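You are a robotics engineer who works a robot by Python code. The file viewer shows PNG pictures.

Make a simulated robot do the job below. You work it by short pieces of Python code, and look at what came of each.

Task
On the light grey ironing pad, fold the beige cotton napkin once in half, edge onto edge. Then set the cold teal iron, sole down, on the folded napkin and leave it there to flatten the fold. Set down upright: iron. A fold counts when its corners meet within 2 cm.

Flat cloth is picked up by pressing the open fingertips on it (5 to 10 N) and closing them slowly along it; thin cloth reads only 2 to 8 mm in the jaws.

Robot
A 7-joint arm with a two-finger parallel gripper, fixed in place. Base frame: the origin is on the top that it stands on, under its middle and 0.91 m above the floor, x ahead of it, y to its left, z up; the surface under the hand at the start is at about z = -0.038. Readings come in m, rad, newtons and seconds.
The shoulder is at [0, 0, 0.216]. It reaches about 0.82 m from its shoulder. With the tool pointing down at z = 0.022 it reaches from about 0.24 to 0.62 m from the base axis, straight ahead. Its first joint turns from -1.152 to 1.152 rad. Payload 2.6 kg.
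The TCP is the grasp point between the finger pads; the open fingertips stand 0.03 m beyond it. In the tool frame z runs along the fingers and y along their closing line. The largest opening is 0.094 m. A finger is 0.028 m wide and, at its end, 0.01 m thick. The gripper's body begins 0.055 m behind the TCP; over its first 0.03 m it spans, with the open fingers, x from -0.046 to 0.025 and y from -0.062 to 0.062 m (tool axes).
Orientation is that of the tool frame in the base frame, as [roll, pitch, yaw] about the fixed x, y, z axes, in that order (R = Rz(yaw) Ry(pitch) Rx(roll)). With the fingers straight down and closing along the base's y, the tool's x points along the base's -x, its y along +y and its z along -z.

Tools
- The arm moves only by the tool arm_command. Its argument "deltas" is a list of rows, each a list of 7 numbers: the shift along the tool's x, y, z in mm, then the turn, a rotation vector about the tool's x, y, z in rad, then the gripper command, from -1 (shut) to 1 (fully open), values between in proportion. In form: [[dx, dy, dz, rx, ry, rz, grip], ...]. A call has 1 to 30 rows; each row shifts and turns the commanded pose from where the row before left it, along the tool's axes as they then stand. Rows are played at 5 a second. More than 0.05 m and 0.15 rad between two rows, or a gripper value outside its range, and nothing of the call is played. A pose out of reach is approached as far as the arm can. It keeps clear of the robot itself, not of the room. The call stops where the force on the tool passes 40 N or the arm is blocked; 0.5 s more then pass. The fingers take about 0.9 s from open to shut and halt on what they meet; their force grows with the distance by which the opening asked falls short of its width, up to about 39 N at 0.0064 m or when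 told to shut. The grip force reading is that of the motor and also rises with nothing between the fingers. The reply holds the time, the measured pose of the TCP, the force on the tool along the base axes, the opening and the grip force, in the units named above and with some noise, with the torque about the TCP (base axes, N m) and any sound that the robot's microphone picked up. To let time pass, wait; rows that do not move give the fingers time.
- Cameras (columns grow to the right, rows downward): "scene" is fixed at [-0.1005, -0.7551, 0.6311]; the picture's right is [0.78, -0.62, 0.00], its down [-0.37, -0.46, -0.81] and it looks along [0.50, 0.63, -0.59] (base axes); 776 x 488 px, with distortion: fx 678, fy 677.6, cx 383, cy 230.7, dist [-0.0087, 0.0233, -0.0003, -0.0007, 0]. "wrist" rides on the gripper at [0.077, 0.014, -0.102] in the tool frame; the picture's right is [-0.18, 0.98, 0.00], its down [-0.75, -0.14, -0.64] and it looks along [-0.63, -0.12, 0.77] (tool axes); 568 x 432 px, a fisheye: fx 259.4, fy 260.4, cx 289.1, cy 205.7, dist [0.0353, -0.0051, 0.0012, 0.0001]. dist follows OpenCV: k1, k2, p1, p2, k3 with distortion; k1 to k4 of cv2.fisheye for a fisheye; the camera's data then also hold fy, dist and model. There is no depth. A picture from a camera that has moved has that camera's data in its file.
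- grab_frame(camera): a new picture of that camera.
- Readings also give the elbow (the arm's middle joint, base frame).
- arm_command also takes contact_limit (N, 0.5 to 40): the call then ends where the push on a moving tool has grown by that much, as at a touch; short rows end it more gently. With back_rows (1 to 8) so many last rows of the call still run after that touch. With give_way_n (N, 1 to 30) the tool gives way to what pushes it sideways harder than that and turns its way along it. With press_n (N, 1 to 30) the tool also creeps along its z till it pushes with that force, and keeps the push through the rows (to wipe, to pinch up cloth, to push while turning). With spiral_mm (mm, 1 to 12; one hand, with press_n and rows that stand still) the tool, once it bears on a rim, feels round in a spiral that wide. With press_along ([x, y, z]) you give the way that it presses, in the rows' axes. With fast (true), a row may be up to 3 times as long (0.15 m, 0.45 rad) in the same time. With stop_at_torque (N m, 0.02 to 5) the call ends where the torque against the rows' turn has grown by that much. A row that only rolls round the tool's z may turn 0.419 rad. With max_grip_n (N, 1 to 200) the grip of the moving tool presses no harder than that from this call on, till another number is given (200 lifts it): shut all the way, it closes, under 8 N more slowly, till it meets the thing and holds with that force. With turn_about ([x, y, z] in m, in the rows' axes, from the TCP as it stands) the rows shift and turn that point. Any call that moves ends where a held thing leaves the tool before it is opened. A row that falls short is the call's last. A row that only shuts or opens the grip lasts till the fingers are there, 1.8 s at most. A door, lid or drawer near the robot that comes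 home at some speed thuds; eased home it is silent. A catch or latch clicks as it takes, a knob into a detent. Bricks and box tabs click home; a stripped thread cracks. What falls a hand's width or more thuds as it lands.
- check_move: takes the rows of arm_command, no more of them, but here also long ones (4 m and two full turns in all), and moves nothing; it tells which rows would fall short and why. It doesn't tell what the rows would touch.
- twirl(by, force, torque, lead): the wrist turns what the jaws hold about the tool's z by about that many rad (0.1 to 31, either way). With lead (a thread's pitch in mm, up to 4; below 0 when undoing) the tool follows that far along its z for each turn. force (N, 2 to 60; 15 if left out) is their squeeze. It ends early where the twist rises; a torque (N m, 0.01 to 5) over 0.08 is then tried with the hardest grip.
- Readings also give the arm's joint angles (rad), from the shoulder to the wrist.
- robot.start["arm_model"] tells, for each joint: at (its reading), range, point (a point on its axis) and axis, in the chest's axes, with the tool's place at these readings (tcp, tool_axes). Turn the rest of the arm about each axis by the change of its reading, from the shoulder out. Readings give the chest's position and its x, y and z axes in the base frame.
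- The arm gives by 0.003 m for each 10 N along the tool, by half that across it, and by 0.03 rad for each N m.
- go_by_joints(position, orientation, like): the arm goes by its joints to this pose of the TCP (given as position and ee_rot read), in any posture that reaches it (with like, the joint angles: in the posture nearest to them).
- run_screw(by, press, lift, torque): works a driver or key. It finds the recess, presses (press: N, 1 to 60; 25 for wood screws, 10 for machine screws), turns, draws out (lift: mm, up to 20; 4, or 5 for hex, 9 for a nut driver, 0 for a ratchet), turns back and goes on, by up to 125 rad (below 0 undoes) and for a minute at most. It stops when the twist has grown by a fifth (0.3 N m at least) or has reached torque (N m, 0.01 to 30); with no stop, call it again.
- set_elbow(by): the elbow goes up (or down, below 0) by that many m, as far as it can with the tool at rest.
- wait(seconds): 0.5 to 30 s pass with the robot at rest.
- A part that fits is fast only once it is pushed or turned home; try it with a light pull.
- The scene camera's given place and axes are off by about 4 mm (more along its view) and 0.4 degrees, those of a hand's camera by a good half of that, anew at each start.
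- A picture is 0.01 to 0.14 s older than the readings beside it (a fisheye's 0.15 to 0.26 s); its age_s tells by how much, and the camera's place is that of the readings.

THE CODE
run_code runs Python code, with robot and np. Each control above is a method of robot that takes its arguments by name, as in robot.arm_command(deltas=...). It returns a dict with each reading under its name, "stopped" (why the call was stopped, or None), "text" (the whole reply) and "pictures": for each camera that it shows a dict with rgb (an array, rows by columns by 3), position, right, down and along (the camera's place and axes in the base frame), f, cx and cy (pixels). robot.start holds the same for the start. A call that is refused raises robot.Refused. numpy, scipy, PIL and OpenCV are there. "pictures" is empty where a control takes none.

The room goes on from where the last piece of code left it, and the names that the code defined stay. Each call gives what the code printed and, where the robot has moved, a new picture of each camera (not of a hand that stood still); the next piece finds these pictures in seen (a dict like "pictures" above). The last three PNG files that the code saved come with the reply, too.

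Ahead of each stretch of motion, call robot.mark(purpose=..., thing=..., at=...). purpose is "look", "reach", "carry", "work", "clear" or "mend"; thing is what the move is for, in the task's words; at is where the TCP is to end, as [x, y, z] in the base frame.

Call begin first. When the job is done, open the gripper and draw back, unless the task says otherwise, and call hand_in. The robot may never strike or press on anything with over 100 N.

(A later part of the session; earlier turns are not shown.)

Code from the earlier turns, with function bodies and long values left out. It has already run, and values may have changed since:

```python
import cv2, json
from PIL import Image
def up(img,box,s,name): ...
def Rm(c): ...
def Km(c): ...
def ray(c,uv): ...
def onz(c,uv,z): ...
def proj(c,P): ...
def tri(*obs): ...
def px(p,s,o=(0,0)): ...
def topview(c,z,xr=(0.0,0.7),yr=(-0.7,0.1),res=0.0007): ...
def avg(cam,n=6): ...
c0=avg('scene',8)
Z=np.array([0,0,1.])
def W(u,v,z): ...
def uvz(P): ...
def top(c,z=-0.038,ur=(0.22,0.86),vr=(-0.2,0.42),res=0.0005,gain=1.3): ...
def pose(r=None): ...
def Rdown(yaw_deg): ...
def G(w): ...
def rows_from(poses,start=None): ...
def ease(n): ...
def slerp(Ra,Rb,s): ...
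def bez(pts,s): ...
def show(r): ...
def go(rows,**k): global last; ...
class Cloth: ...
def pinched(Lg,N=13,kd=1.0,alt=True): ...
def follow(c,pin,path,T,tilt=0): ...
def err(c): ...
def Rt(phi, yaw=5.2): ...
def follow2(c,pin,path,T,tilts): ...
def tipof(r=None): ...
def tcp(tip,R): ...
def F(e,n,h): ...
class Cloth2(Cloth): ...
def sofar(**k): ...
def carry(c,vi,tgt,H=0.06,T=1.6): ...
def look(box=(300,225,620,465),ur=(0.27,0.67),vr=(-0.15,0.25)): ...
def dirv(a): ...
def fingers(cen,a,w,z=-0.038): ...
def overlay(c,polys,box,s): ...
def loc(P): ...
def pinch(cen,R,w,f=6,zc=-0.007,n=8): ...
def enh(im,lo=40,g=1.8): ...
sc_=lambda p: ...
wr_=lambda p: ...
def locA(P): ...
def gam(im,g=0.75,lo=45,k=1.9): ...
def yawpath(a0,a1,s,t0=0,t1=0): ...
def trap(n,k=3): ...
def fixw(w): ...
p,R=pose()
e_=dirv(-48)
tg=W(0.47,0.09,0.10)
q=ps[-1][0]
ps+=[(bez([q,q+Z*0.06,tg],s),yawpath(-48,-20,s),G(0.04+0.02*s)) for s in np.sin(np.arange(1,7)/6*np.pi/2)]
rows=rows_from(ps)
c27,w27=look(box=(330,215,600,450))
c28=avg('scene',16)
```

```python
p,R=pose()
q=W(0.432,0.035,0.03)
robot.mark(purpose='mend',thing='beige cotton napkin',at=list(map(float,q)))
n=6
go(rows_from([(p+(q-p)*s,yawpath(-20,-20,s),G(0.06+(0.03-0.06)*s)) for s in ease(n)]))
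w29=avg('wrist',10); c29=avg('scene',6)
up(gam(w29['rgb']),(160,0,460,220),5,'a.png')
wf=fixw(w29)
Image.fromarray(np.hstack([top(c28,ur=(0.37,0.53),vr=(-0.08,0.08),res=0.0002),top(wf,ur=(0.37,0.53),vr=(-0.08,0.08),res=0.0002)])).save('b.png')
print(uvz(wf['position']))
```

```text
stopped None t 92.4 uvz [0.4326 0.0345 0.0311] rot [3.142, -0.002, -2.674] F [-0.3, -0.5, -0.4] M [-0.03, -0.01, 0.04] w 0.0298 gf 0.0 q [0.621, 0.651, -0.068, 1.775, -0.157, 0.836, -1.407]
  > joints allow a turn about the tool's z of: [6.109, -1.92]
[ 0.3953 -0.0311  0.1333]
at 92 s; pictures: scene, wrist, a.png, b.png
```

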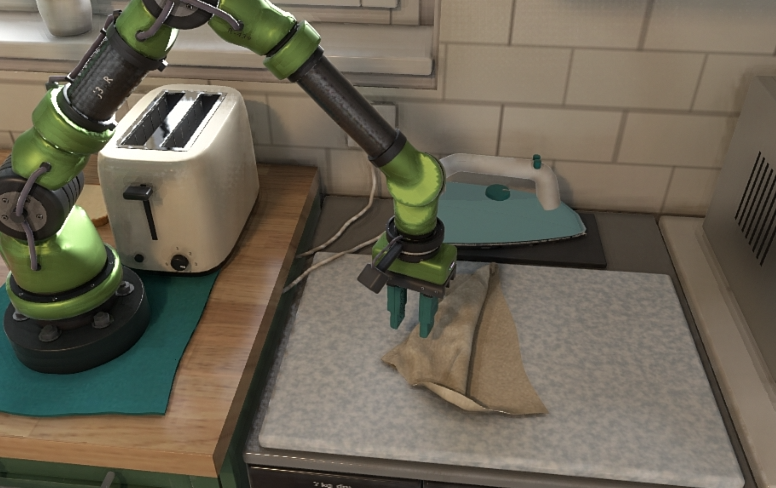

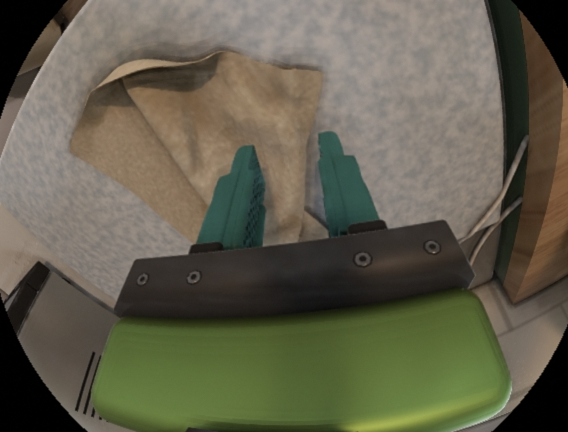

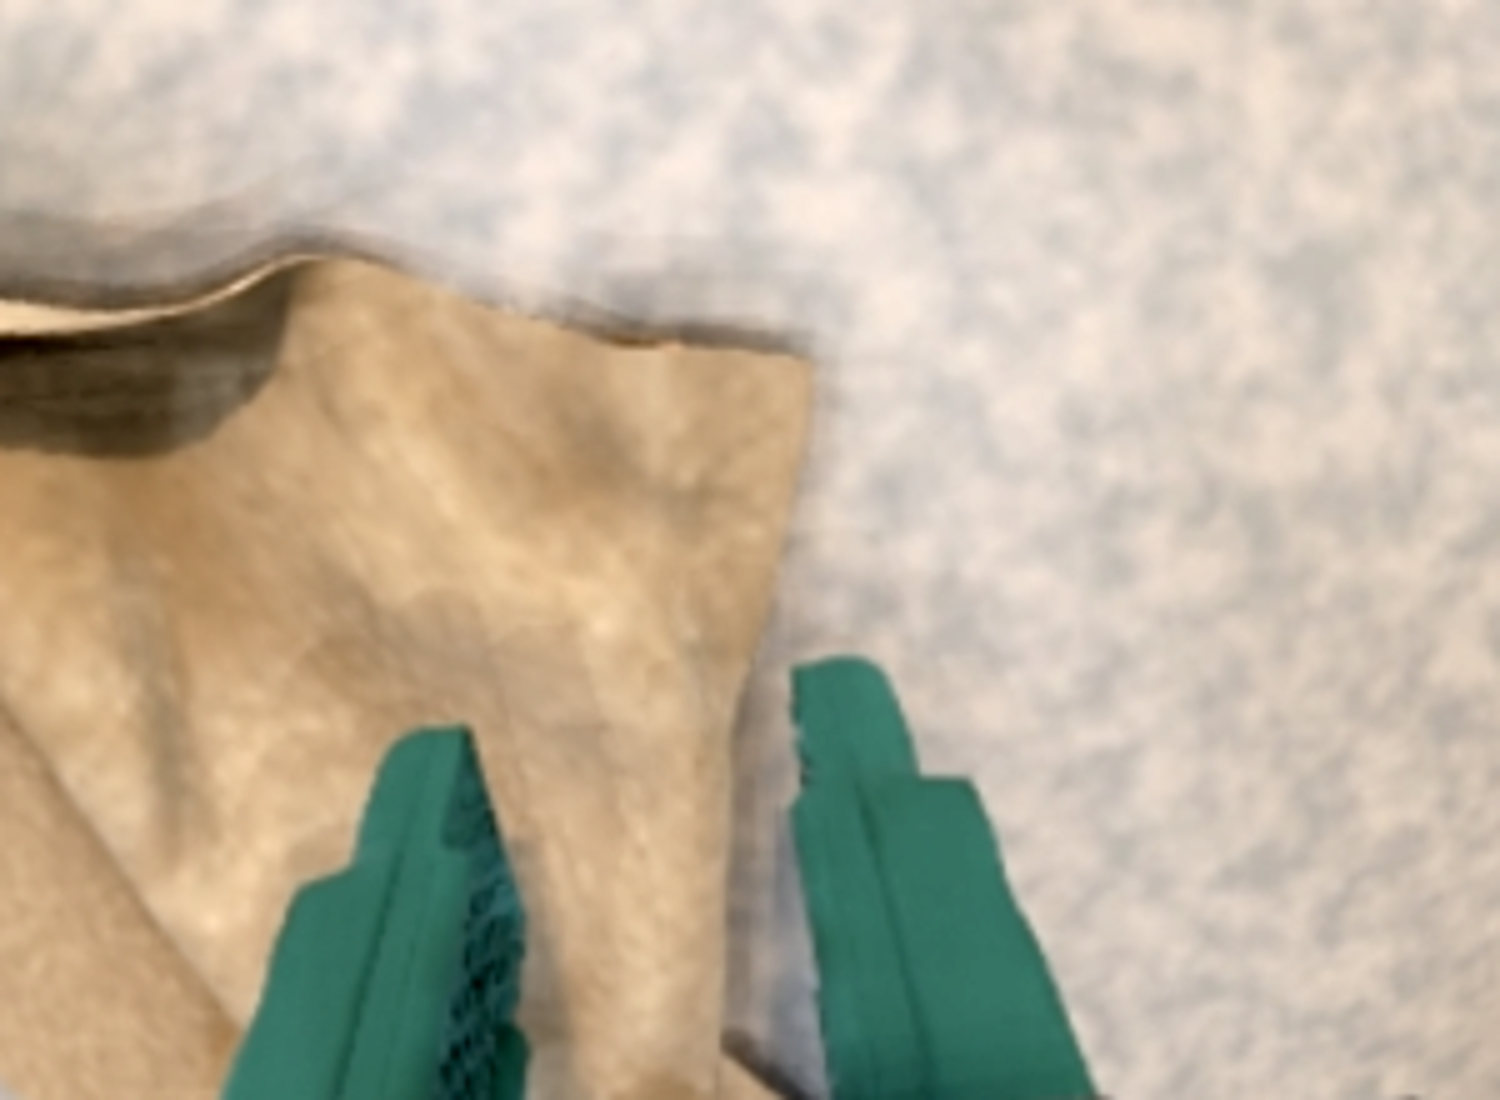

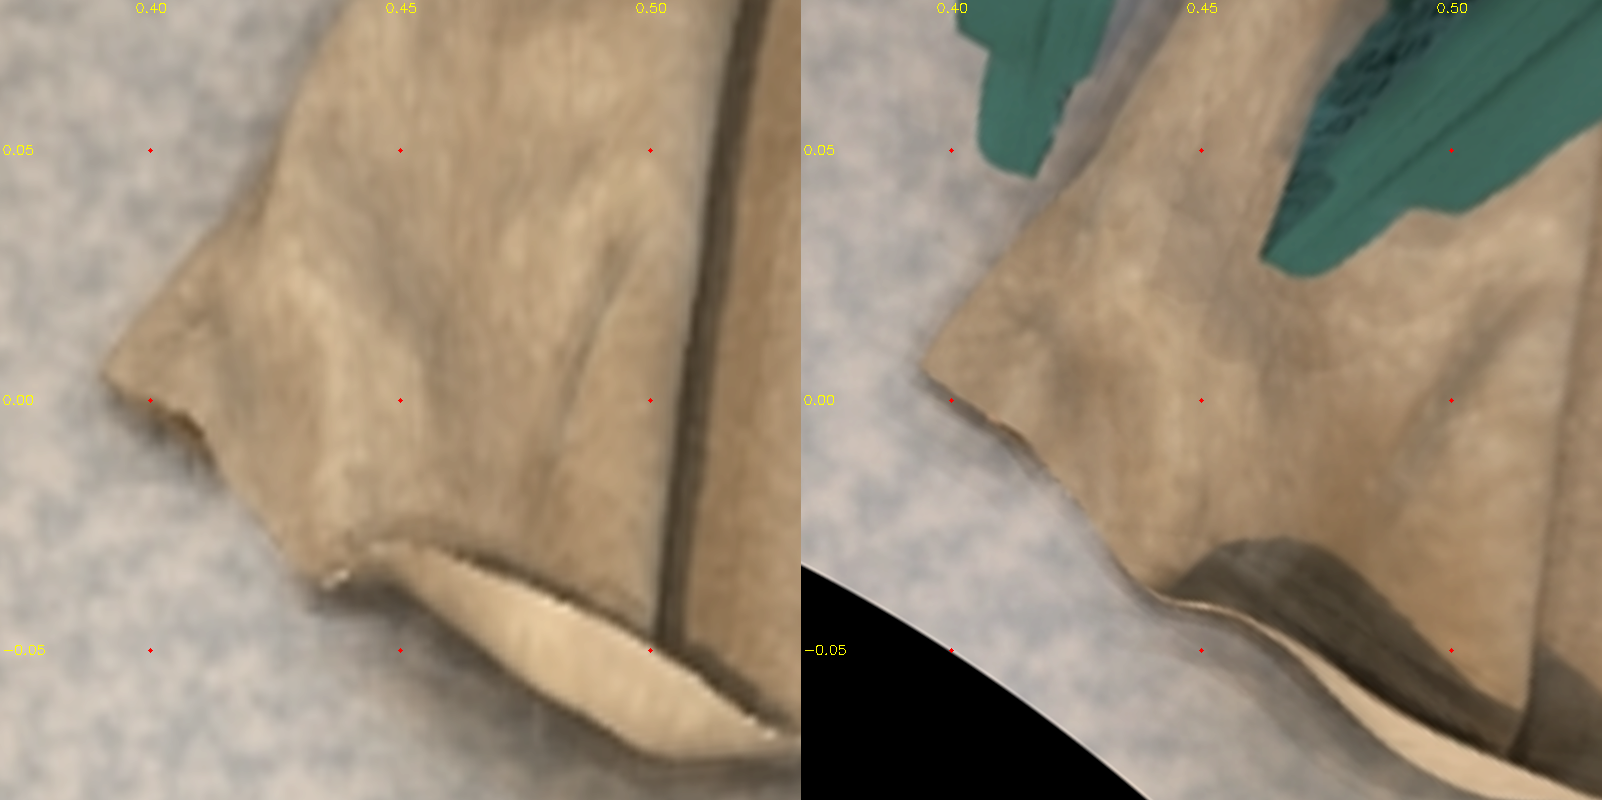

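```python
up(gam(w29['rgb']),(60,30,340,170),6,'a.png')
up(gam(c28['rgb']),(370,340,560,430),9,'b.png')
im=w29['rgb'][45:105,265:335].astype(float); im=np.clip((im-50)*2.0,0,255).astype(np.uint8)
Image.fromarray(im).resize((70*16,60*16),Image.LANCZOS).save('c.png')
```

```text
at 92 s; pictures: a.png, b.png, c.png
```

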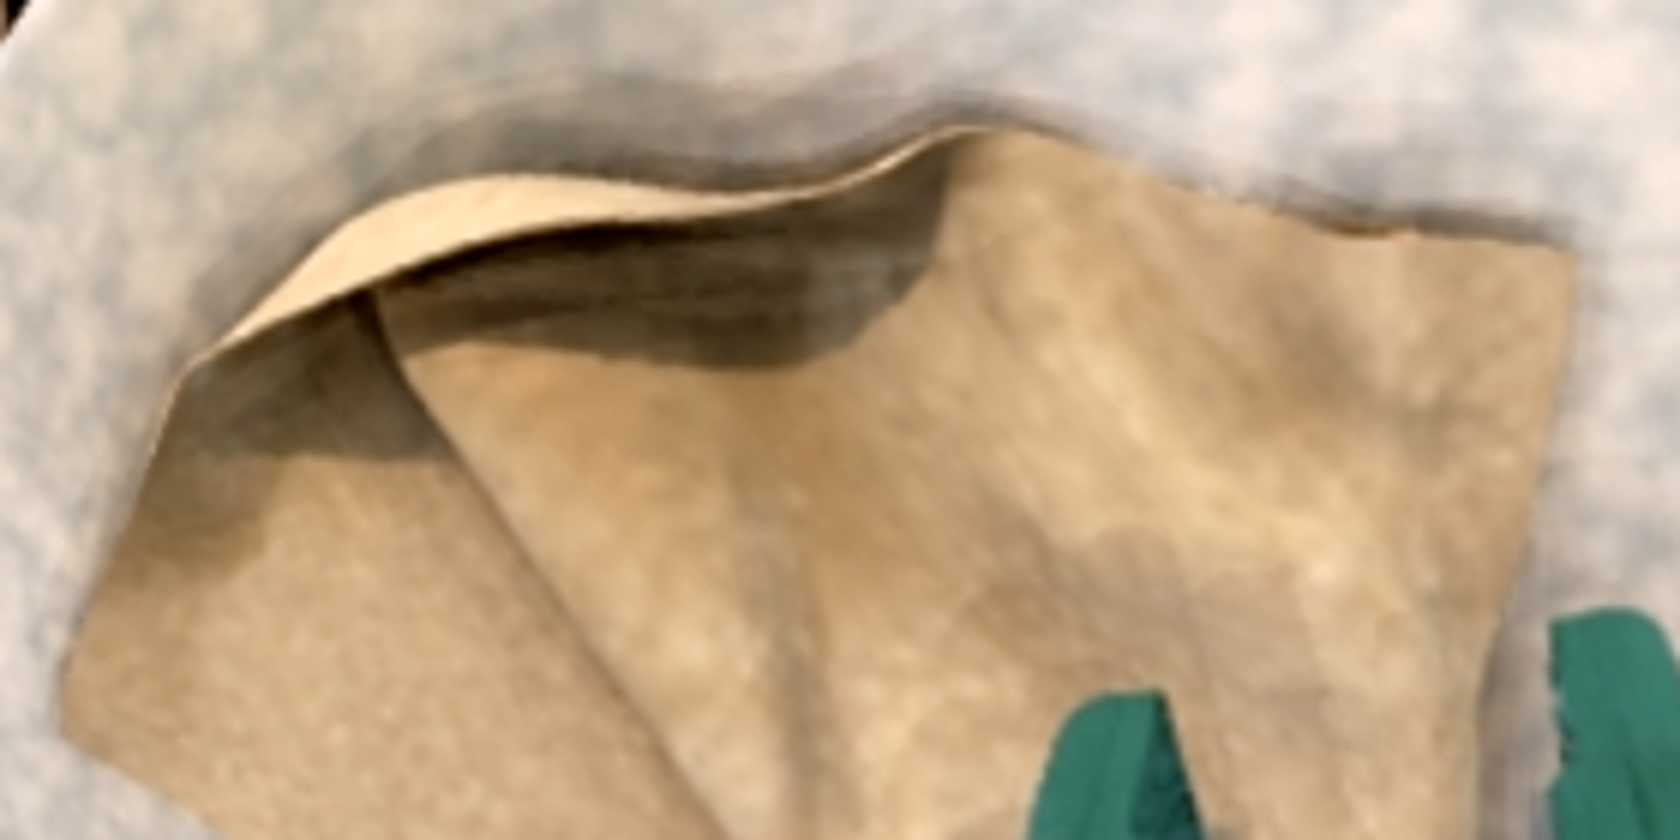

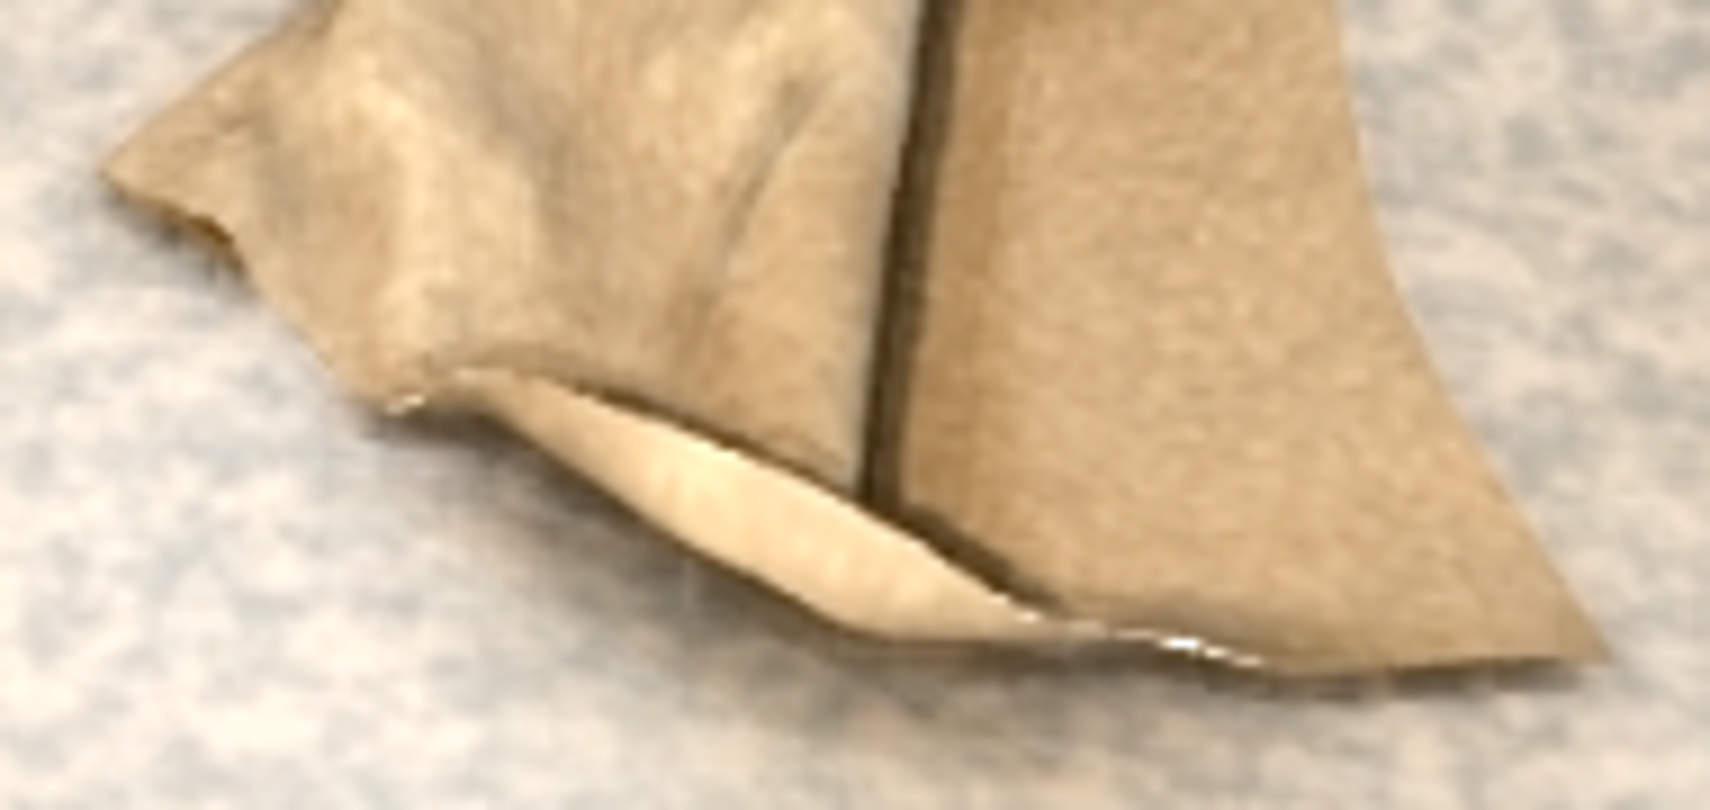

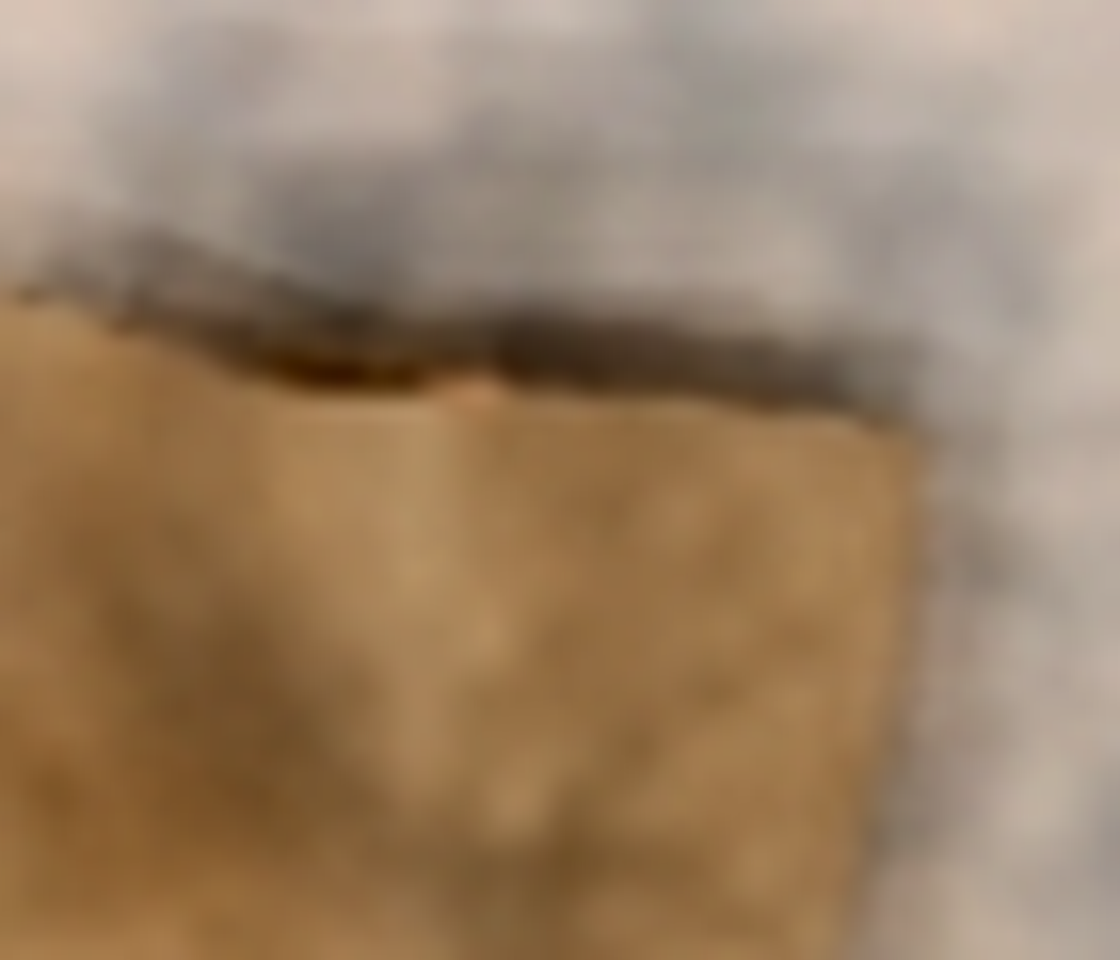

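```python
from scipy.interpolate import splprep, splev
ew=[(1574,254),(1480,240),(1400,232),(1350,237),(1280,214),(1200,190),(1120,158),(1040,132),(980,128),(940,137),(880,168),(820,196),(740,213),(640,222),(540,234),(440,264),(360,296),(280,325),(200,357),(175,395),(150,465),(110,570),(70,665),(58,728)]
es=[(103,176),(160,200),(210,218),(232,240),(255,280),(320,350),(385,412),(420,400),(470,378),(520,378),(600,398),(700,432),(800,480),(920,542),(1020,612),(1100,628),(1185,643),(1260,664),(1320,672),(1420,668),(1520,657),(1605,658)]
def dens(pts,s,o,n):
    P=np.array([px(p,s,o) for p in pts]); d=np.r_[0,np.cumsum(np.linalg.norm(np.diff(P,axis=0),axis=1))]
    t=np.linspace(0,d[-1],n); return np.c_[np.interp(t,d,P[:,0]),np.interp(t,d,P[:,1])]
Pw=dens(ew,6,(60,30),40); Ps=dens(es,9,(370,340),400)
# correct the scene camera's offset by the two ends, which lie on the pad
wf=fixw(w29)
d0=onz(wf,Pw[0],-0.036)-onz(c28,Ps[0],-0.036); d1=onz(wf,Pw[-1],-0.036)-onz(c28,Ps[-1],-0.036); print(uvz(d0),uvz(d1))
cs=dict(c28); cs['position']=np.array(c28['position'])+(d0+d1)/2
Rs=[ray(cs,p) for p in Ps]; o1=np.array(wf['position']); o2=cs['position']
out=[]
for p in Pw:
    d=ray(wf,p); best=None
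    for j,r in enumerate(Rs):
        n=np.cross(d,r); n/=np.linalg.norm(n); e_=abs((o2-o1)@n)
        t=np.linalg.lstsq(np.c_[d,-r],o2-o1,rcond=None)[0]; P=o1+d*t[0]
        if -0.045<P[2]<0.01 and (best is None or e_<best[0]): best=(e_,P)
    out.append(best[1])
out=np.array(out); E3=np.array([uvz(P) for P in out]); print(np.round(E3+[0,0,0.038],4))
print('len',np.linalg.norm(np.diff(E3,axis=0),axis=1).sum(), np.linalg.norm(np.diff(E3[::3],axis=0),axis=1).sum())
# start size
Image.fromarray(top(c0,ur=(0.35,0.85),vr=(-0.2,0.3))).save('a.png')
```

```text
[0.0028 0.0041 0.    ] [0.0051 0.0025 0.    ]
[[ 0.3937  0.0068  0.0008]
 [ 0.3977  0.0031  0.0037]
 [ 0.4015 -0.0002  0.0051]
 [ 0.4053 -0.0033  0.0068]
 [ 0.4092 -0.0061  0.008 ]
 [ 0.4134 -0.0082  0.0068]
 [ 0.4166 -0.0117  0.0053]
 [ 0.4202 -0.0151  0.0021]
 [ 0.4234 -0.0188  0.0021]
 [ 0.4261 -0.0229  0.003 ]
 [ 0.4286 -0.027   0.0039]
 [ 0.4314 -0.0309  0.0049]
 [ 0.4345 -0.0346  0.0051]
 [ 0.4385 -0.0377  0.0042]
 [ 0.4419 -0.0395  0.0082]
 [ 0.4458 -0.0401  0.0116]
 [ 0.4493 -0.0408  0.0152]
 [ 0.4533 -0.042   0.0173]
 [ 0.4567 -0.0439  0.0198]
 [ 0.4602 -0.0462  0.0216]
 [ 0.4635 -0.0488  0.0236]
 [ 0.4668 -0.0513  0.0255]
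 [ 0.4703 -0.0539  0.0268]
 [ 0.474  -0.0564  0.0281]
 [ 0.4784 -0.0585  0.0288]
 [ 0.4831 -0.0608  0.0291]
 [ 0.4888 -0.0631  0.0284]
 [ 0.4948 -0.0656  0.0274]
 [ 0.5012 -0.0684  0.0262]
 [ 0.5077 -0.0714  0.0253]
 [ 0.5163 -0.075   0.0223]
 [ 0.527  -0.0778  0.0173]
 [ 0.5355 -0.0772  0.0152]
 [ 0.5451 -0.0762  0.0122]
 [ 0.5563 -0.0756  0.0081]
 [ 0.5666 -0.0745  0.0057]
 [ 0.5756 -0.073   0.0051]
 [ 0.5846 -0.0715  0.0051]
 [ 0.5938 -0.0694  0.005 ]
 [ 0.6052 -0.0668  0.003 ]]
len 0.2550511374944405 0.25040189654160605
at 92 s; pictures: a.png
```

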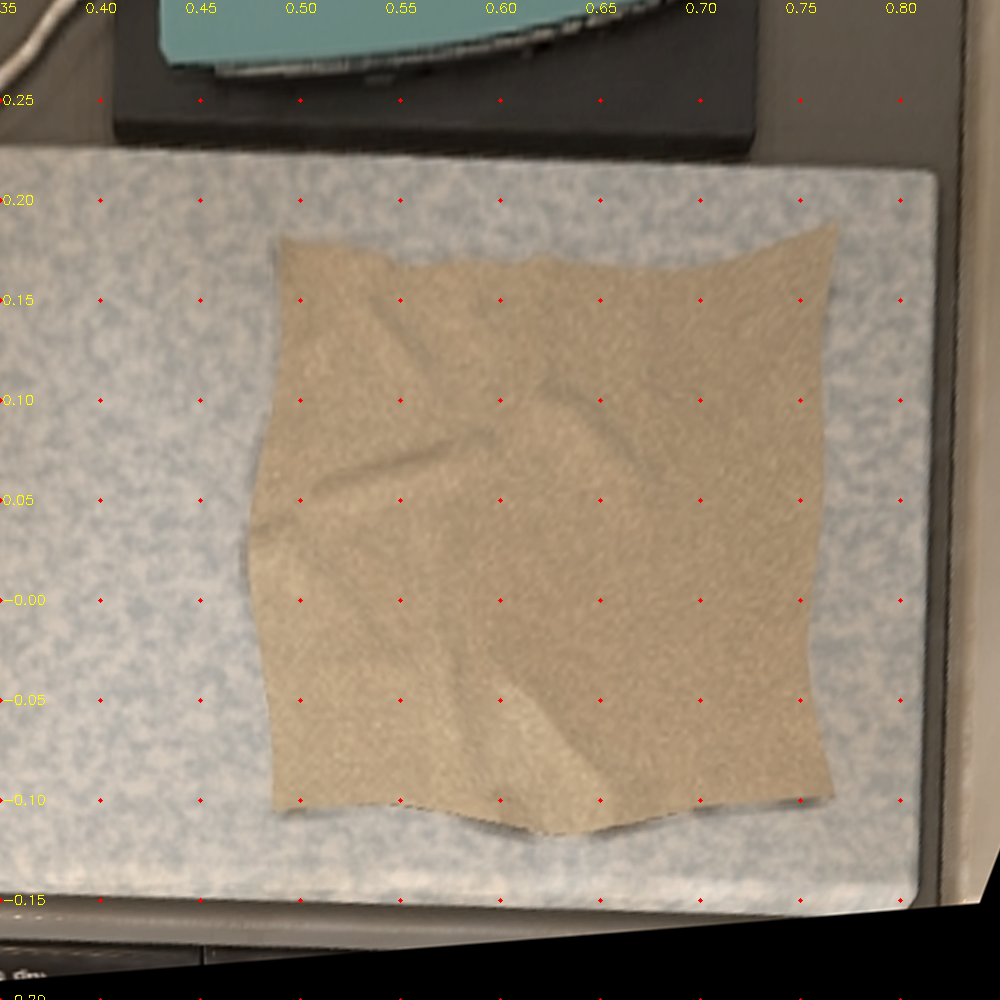

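```python
names=[k for k in globals() if k[0] in 'cw' and k[1:].isdigit() and isinstance(globals()[k],dict)]
print(sorted(names,key=lambda s:(int(s[1:]),s[0])))
ims=[]
for i in range(16,28):
    k='c%d'%i
    if k in globals() and isinstance(globals()[k],dict):
        im=top(globals()[k],ur=(0.25,0.65),vr=(-0.15,0.25),res=0.0008); cv2.putText(im,k,(400,480),0,.8,(255,0,0),2); ims.append(im)
while len(ims)%4: ims.append(ims[0]*0)
Image.fromarray(np.vstack([np.hstack(ims[i:i+4]) for i in range(0,len(ims),4)])).save('a.png')
```

```text
['c0', 'w0', 'c1', 'w1', 'c2', 'w2', 'c3', 'w3', 'c4', 'w4', 'c5', 'w5', 'c6', 'w6', 'c7', 'w7', 'c8', 'w8', 'c9', 'w9', 'c10', 'w10', 'c11', 'w11', 'c12', 'w12', 'c13', 'w13', 'c14', 'w14', 'c15', 'c16', 'w16', 'c17', 'w17', 'c18', 'w18', 'c19', 'w19', 'c20', 'w20', 'c21', 'w21', 'c22', 'w22', 'c23', 'w23', 'c24', 'w24', 'c25', 'w25', 'c26', 'w26', 'c27', 'w27', 'c28', 'w28', 'c29', 'w29']
at 92 s; pictures: a.png
```

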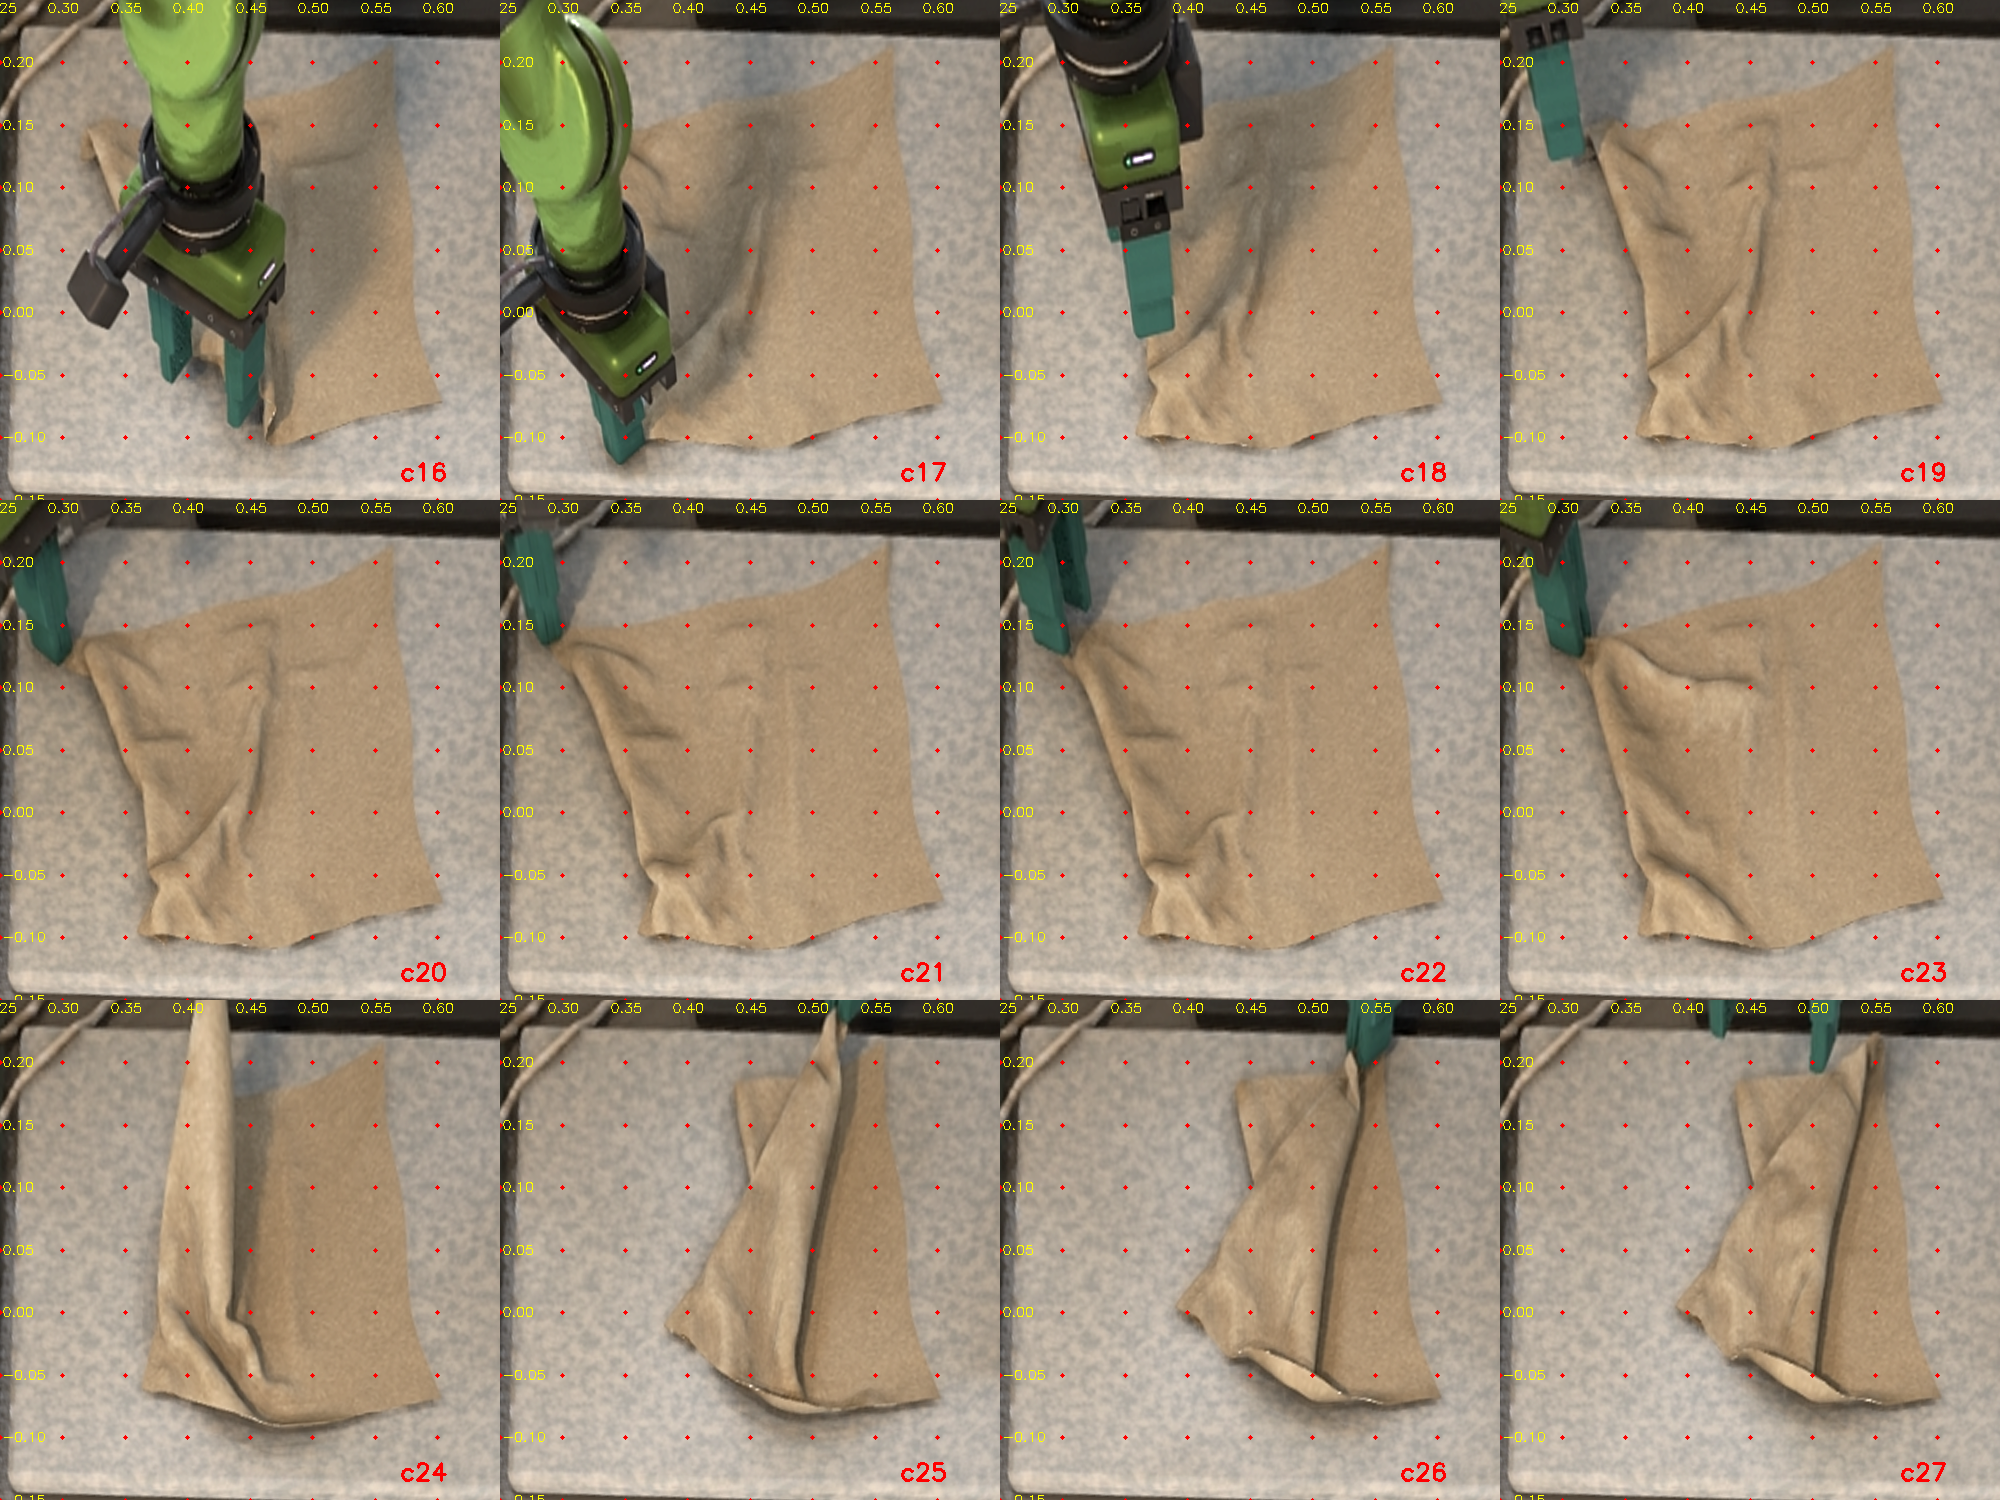

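```python
ims=[]
for k,(u,v) in [('c17',(0.38,-0.09)),('c18',(0.38,-0.09)),('c21',(0.38,-0.09)),('c23',(0.38,-0.09)),('c24',(0.385,-0.05)),('c25',(0.405,-0.01)),('c26',(0.41,0.0)),('c28',(0.41,0.0))]:
    im=gam(top(globals()[k],ur=(u-0.045,u+0.04501),vr=(v-0.045,v+0.04501),res=0.0002,gain=1.0))[:450,:450].copy(); cv2.putText(im,k,(380,440),0,.8,(255,0,0),2); ims.append(im)
Image.fromarray(np.vstack([np.hstack(ims[i:i+4]) for i in range(0,len(ims),4)])).save('a.png')
ims=[]
for k in ['w14','w16','w17','w18','w24','w25']:
    im=gam(globals()[k]['rgb'][:300]).copy(); cv2.putText(im,k,(10,290),0,.8,(255,0,0),2); ims.append(im)
Image.fromarray(np.vstack([np.hstack(ims[i:i+3]) for i in range(0,len(ims),3)])).save('b.png')
ims=[]
for i in range(4,16):
    k='c%d'%i
    im=top(globals()[k],ur=(0.25,0.65),vr=(-0.15,0.25),res=0.0008); cv2.putText(im,k,(400,480),0,.8,(255,0,0),2); ims.append(im)
Image.fromarray(np.vstack([np.hstack(ims[i:i+4]) for i in range(0,len(ims),4)])).save('c.png')
```

```text
at 92 s; pictures: a.png, b.png, c.png
```

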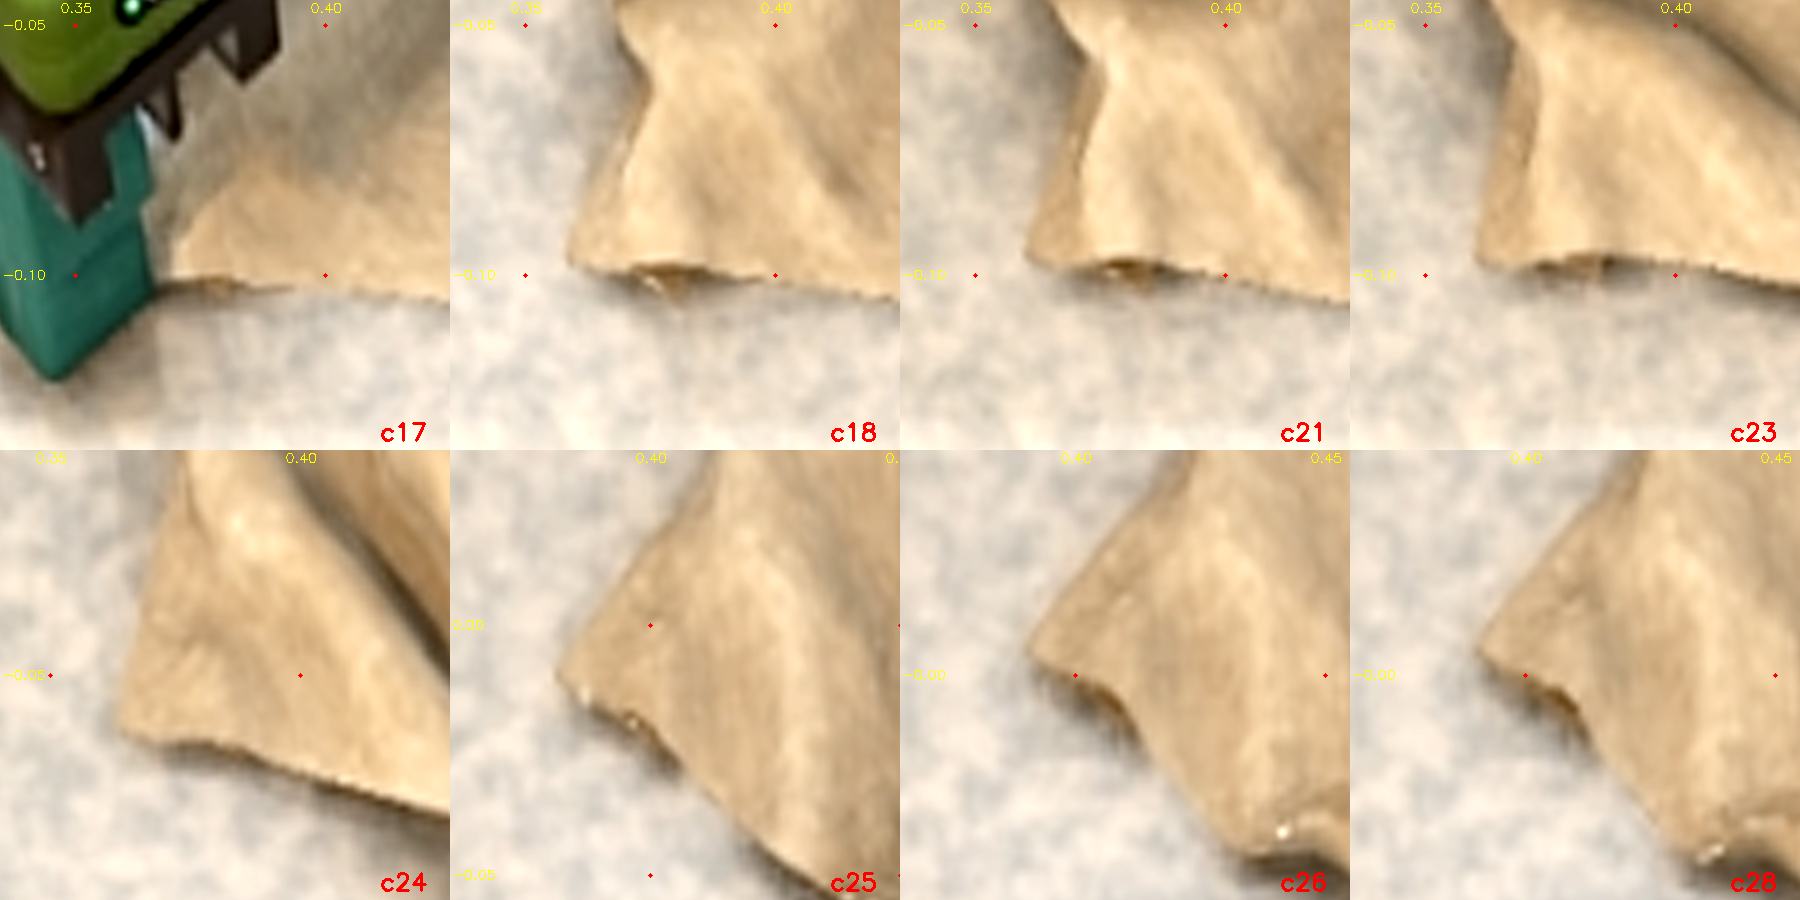

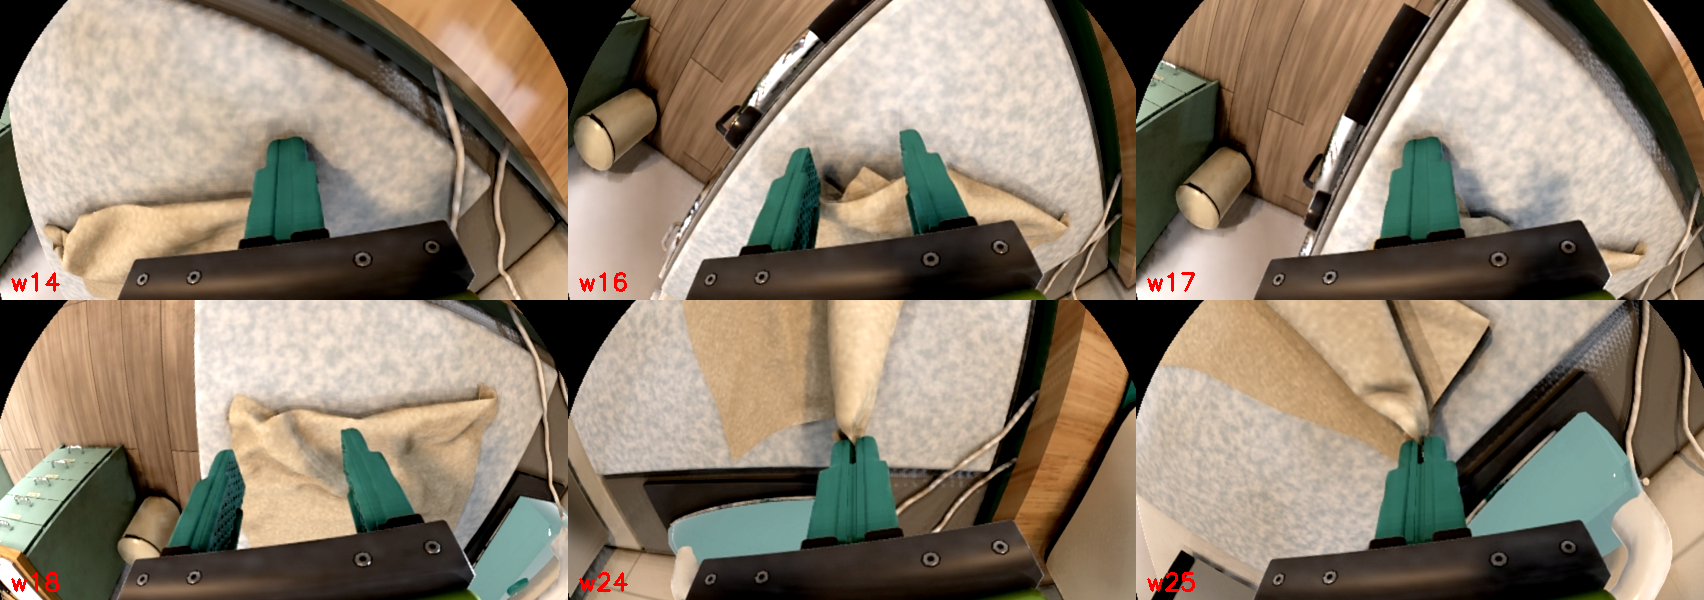

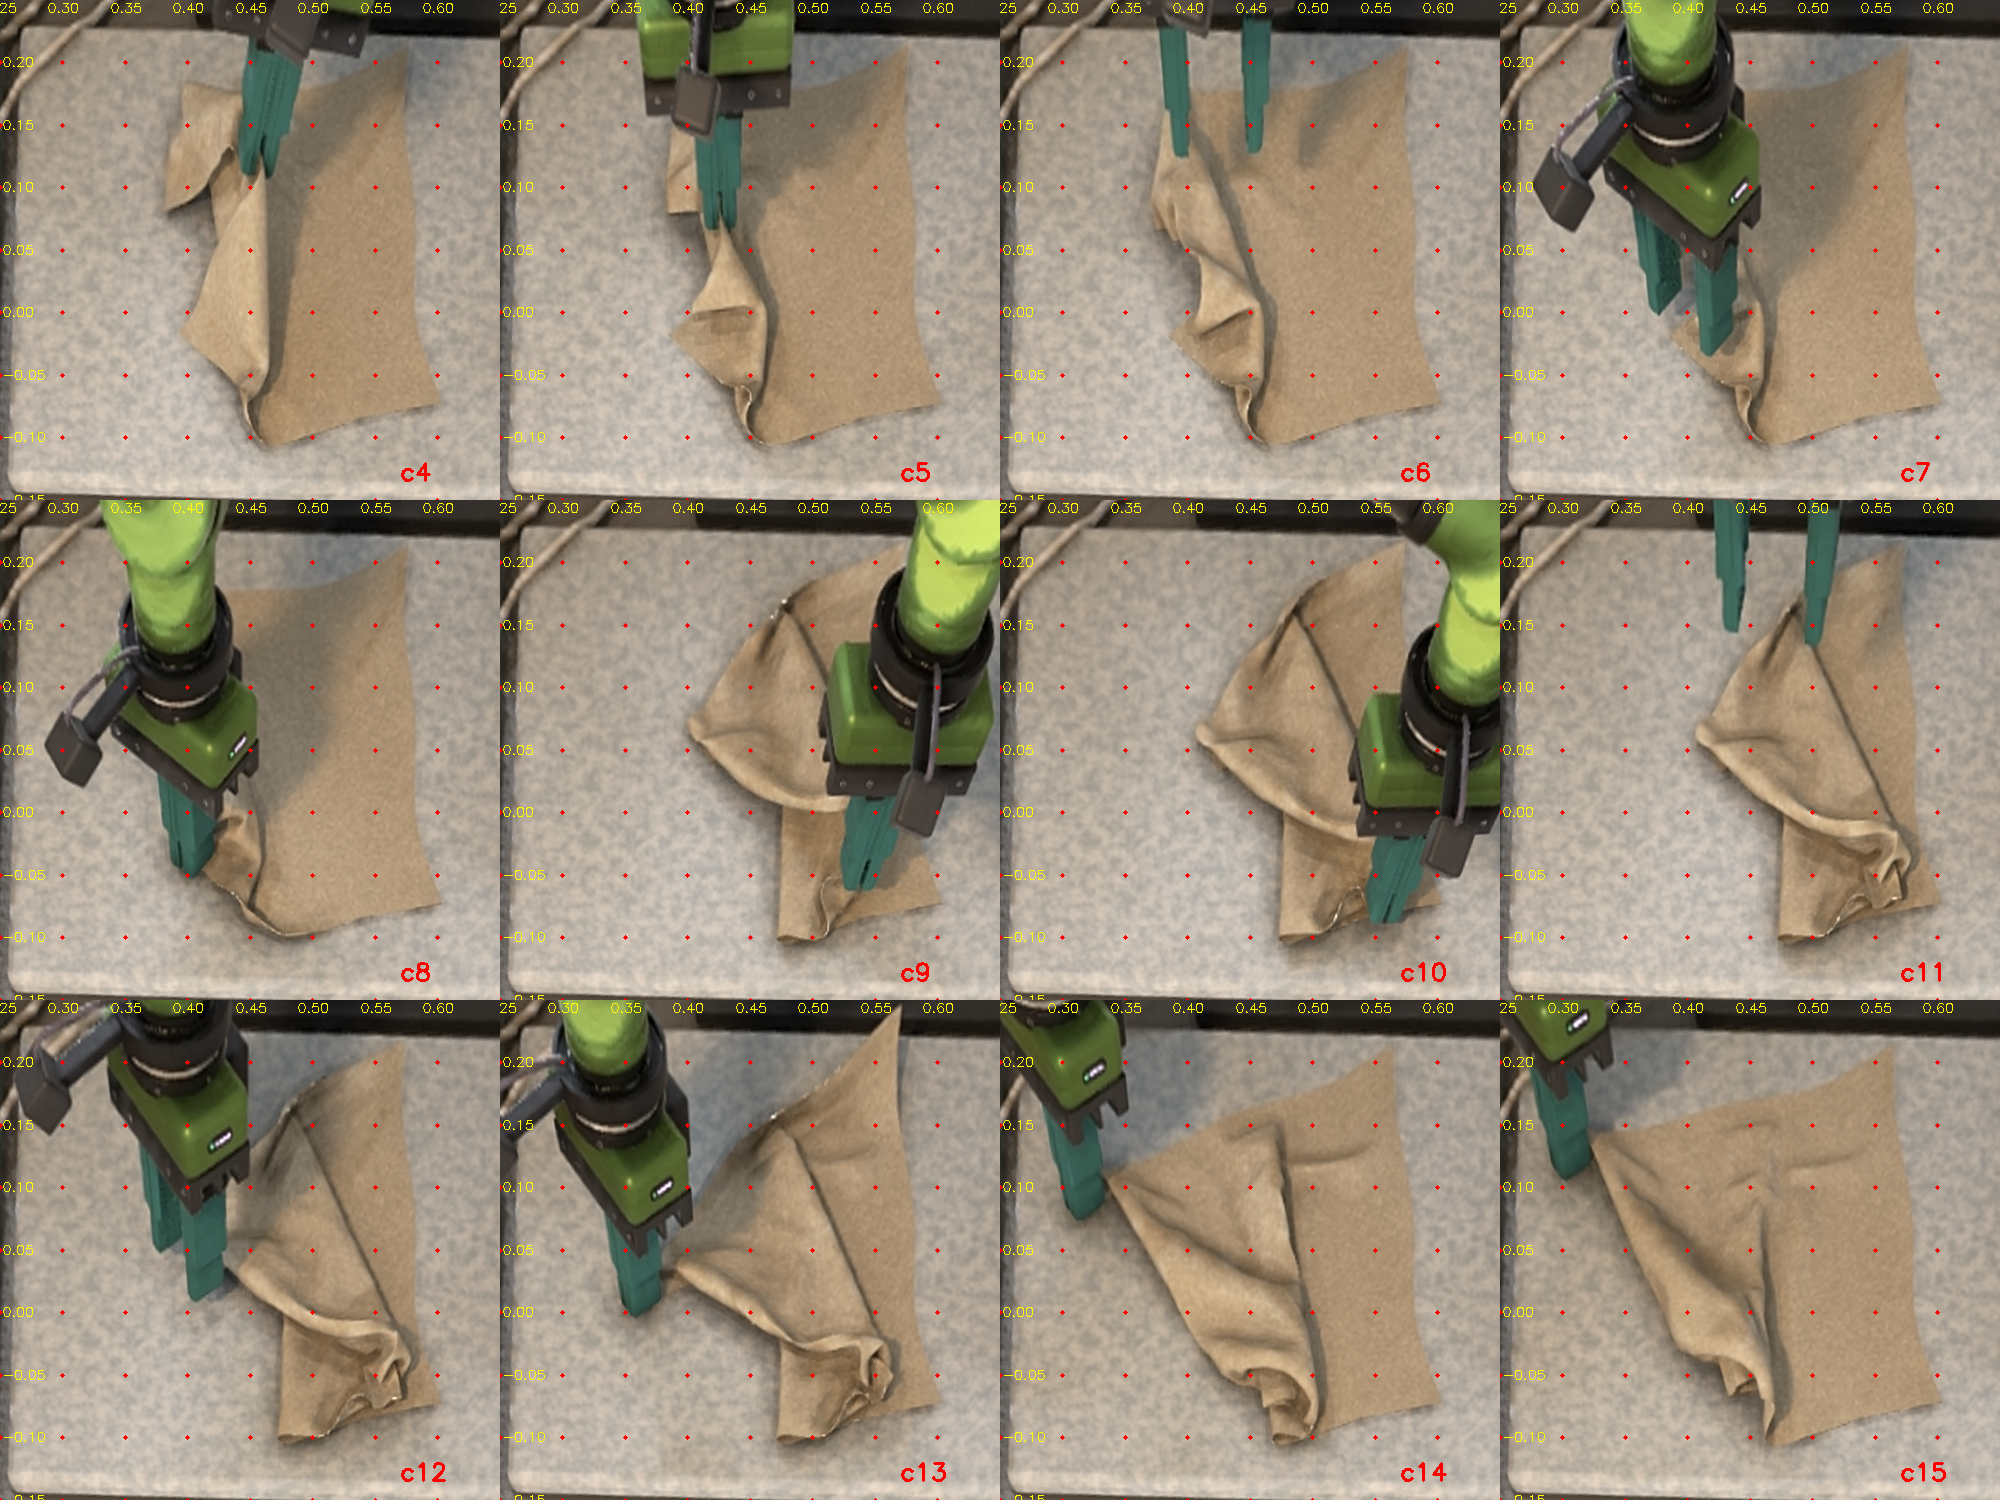

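```python
apx=W(0.3937,0.0068,0)
cen=apx+dirv(-41)*0.0525+dirv(49)*0.015
print(uvz(cen))
Image.fromarray(overlay(wf,fingers(cen,-41,0.023,z=-0.036),(160,20,380,160),6)).save('a.png')
```

```text
[ 0.4432 -0.0163  0.    ]
at 92 s; pictures: a.png
```

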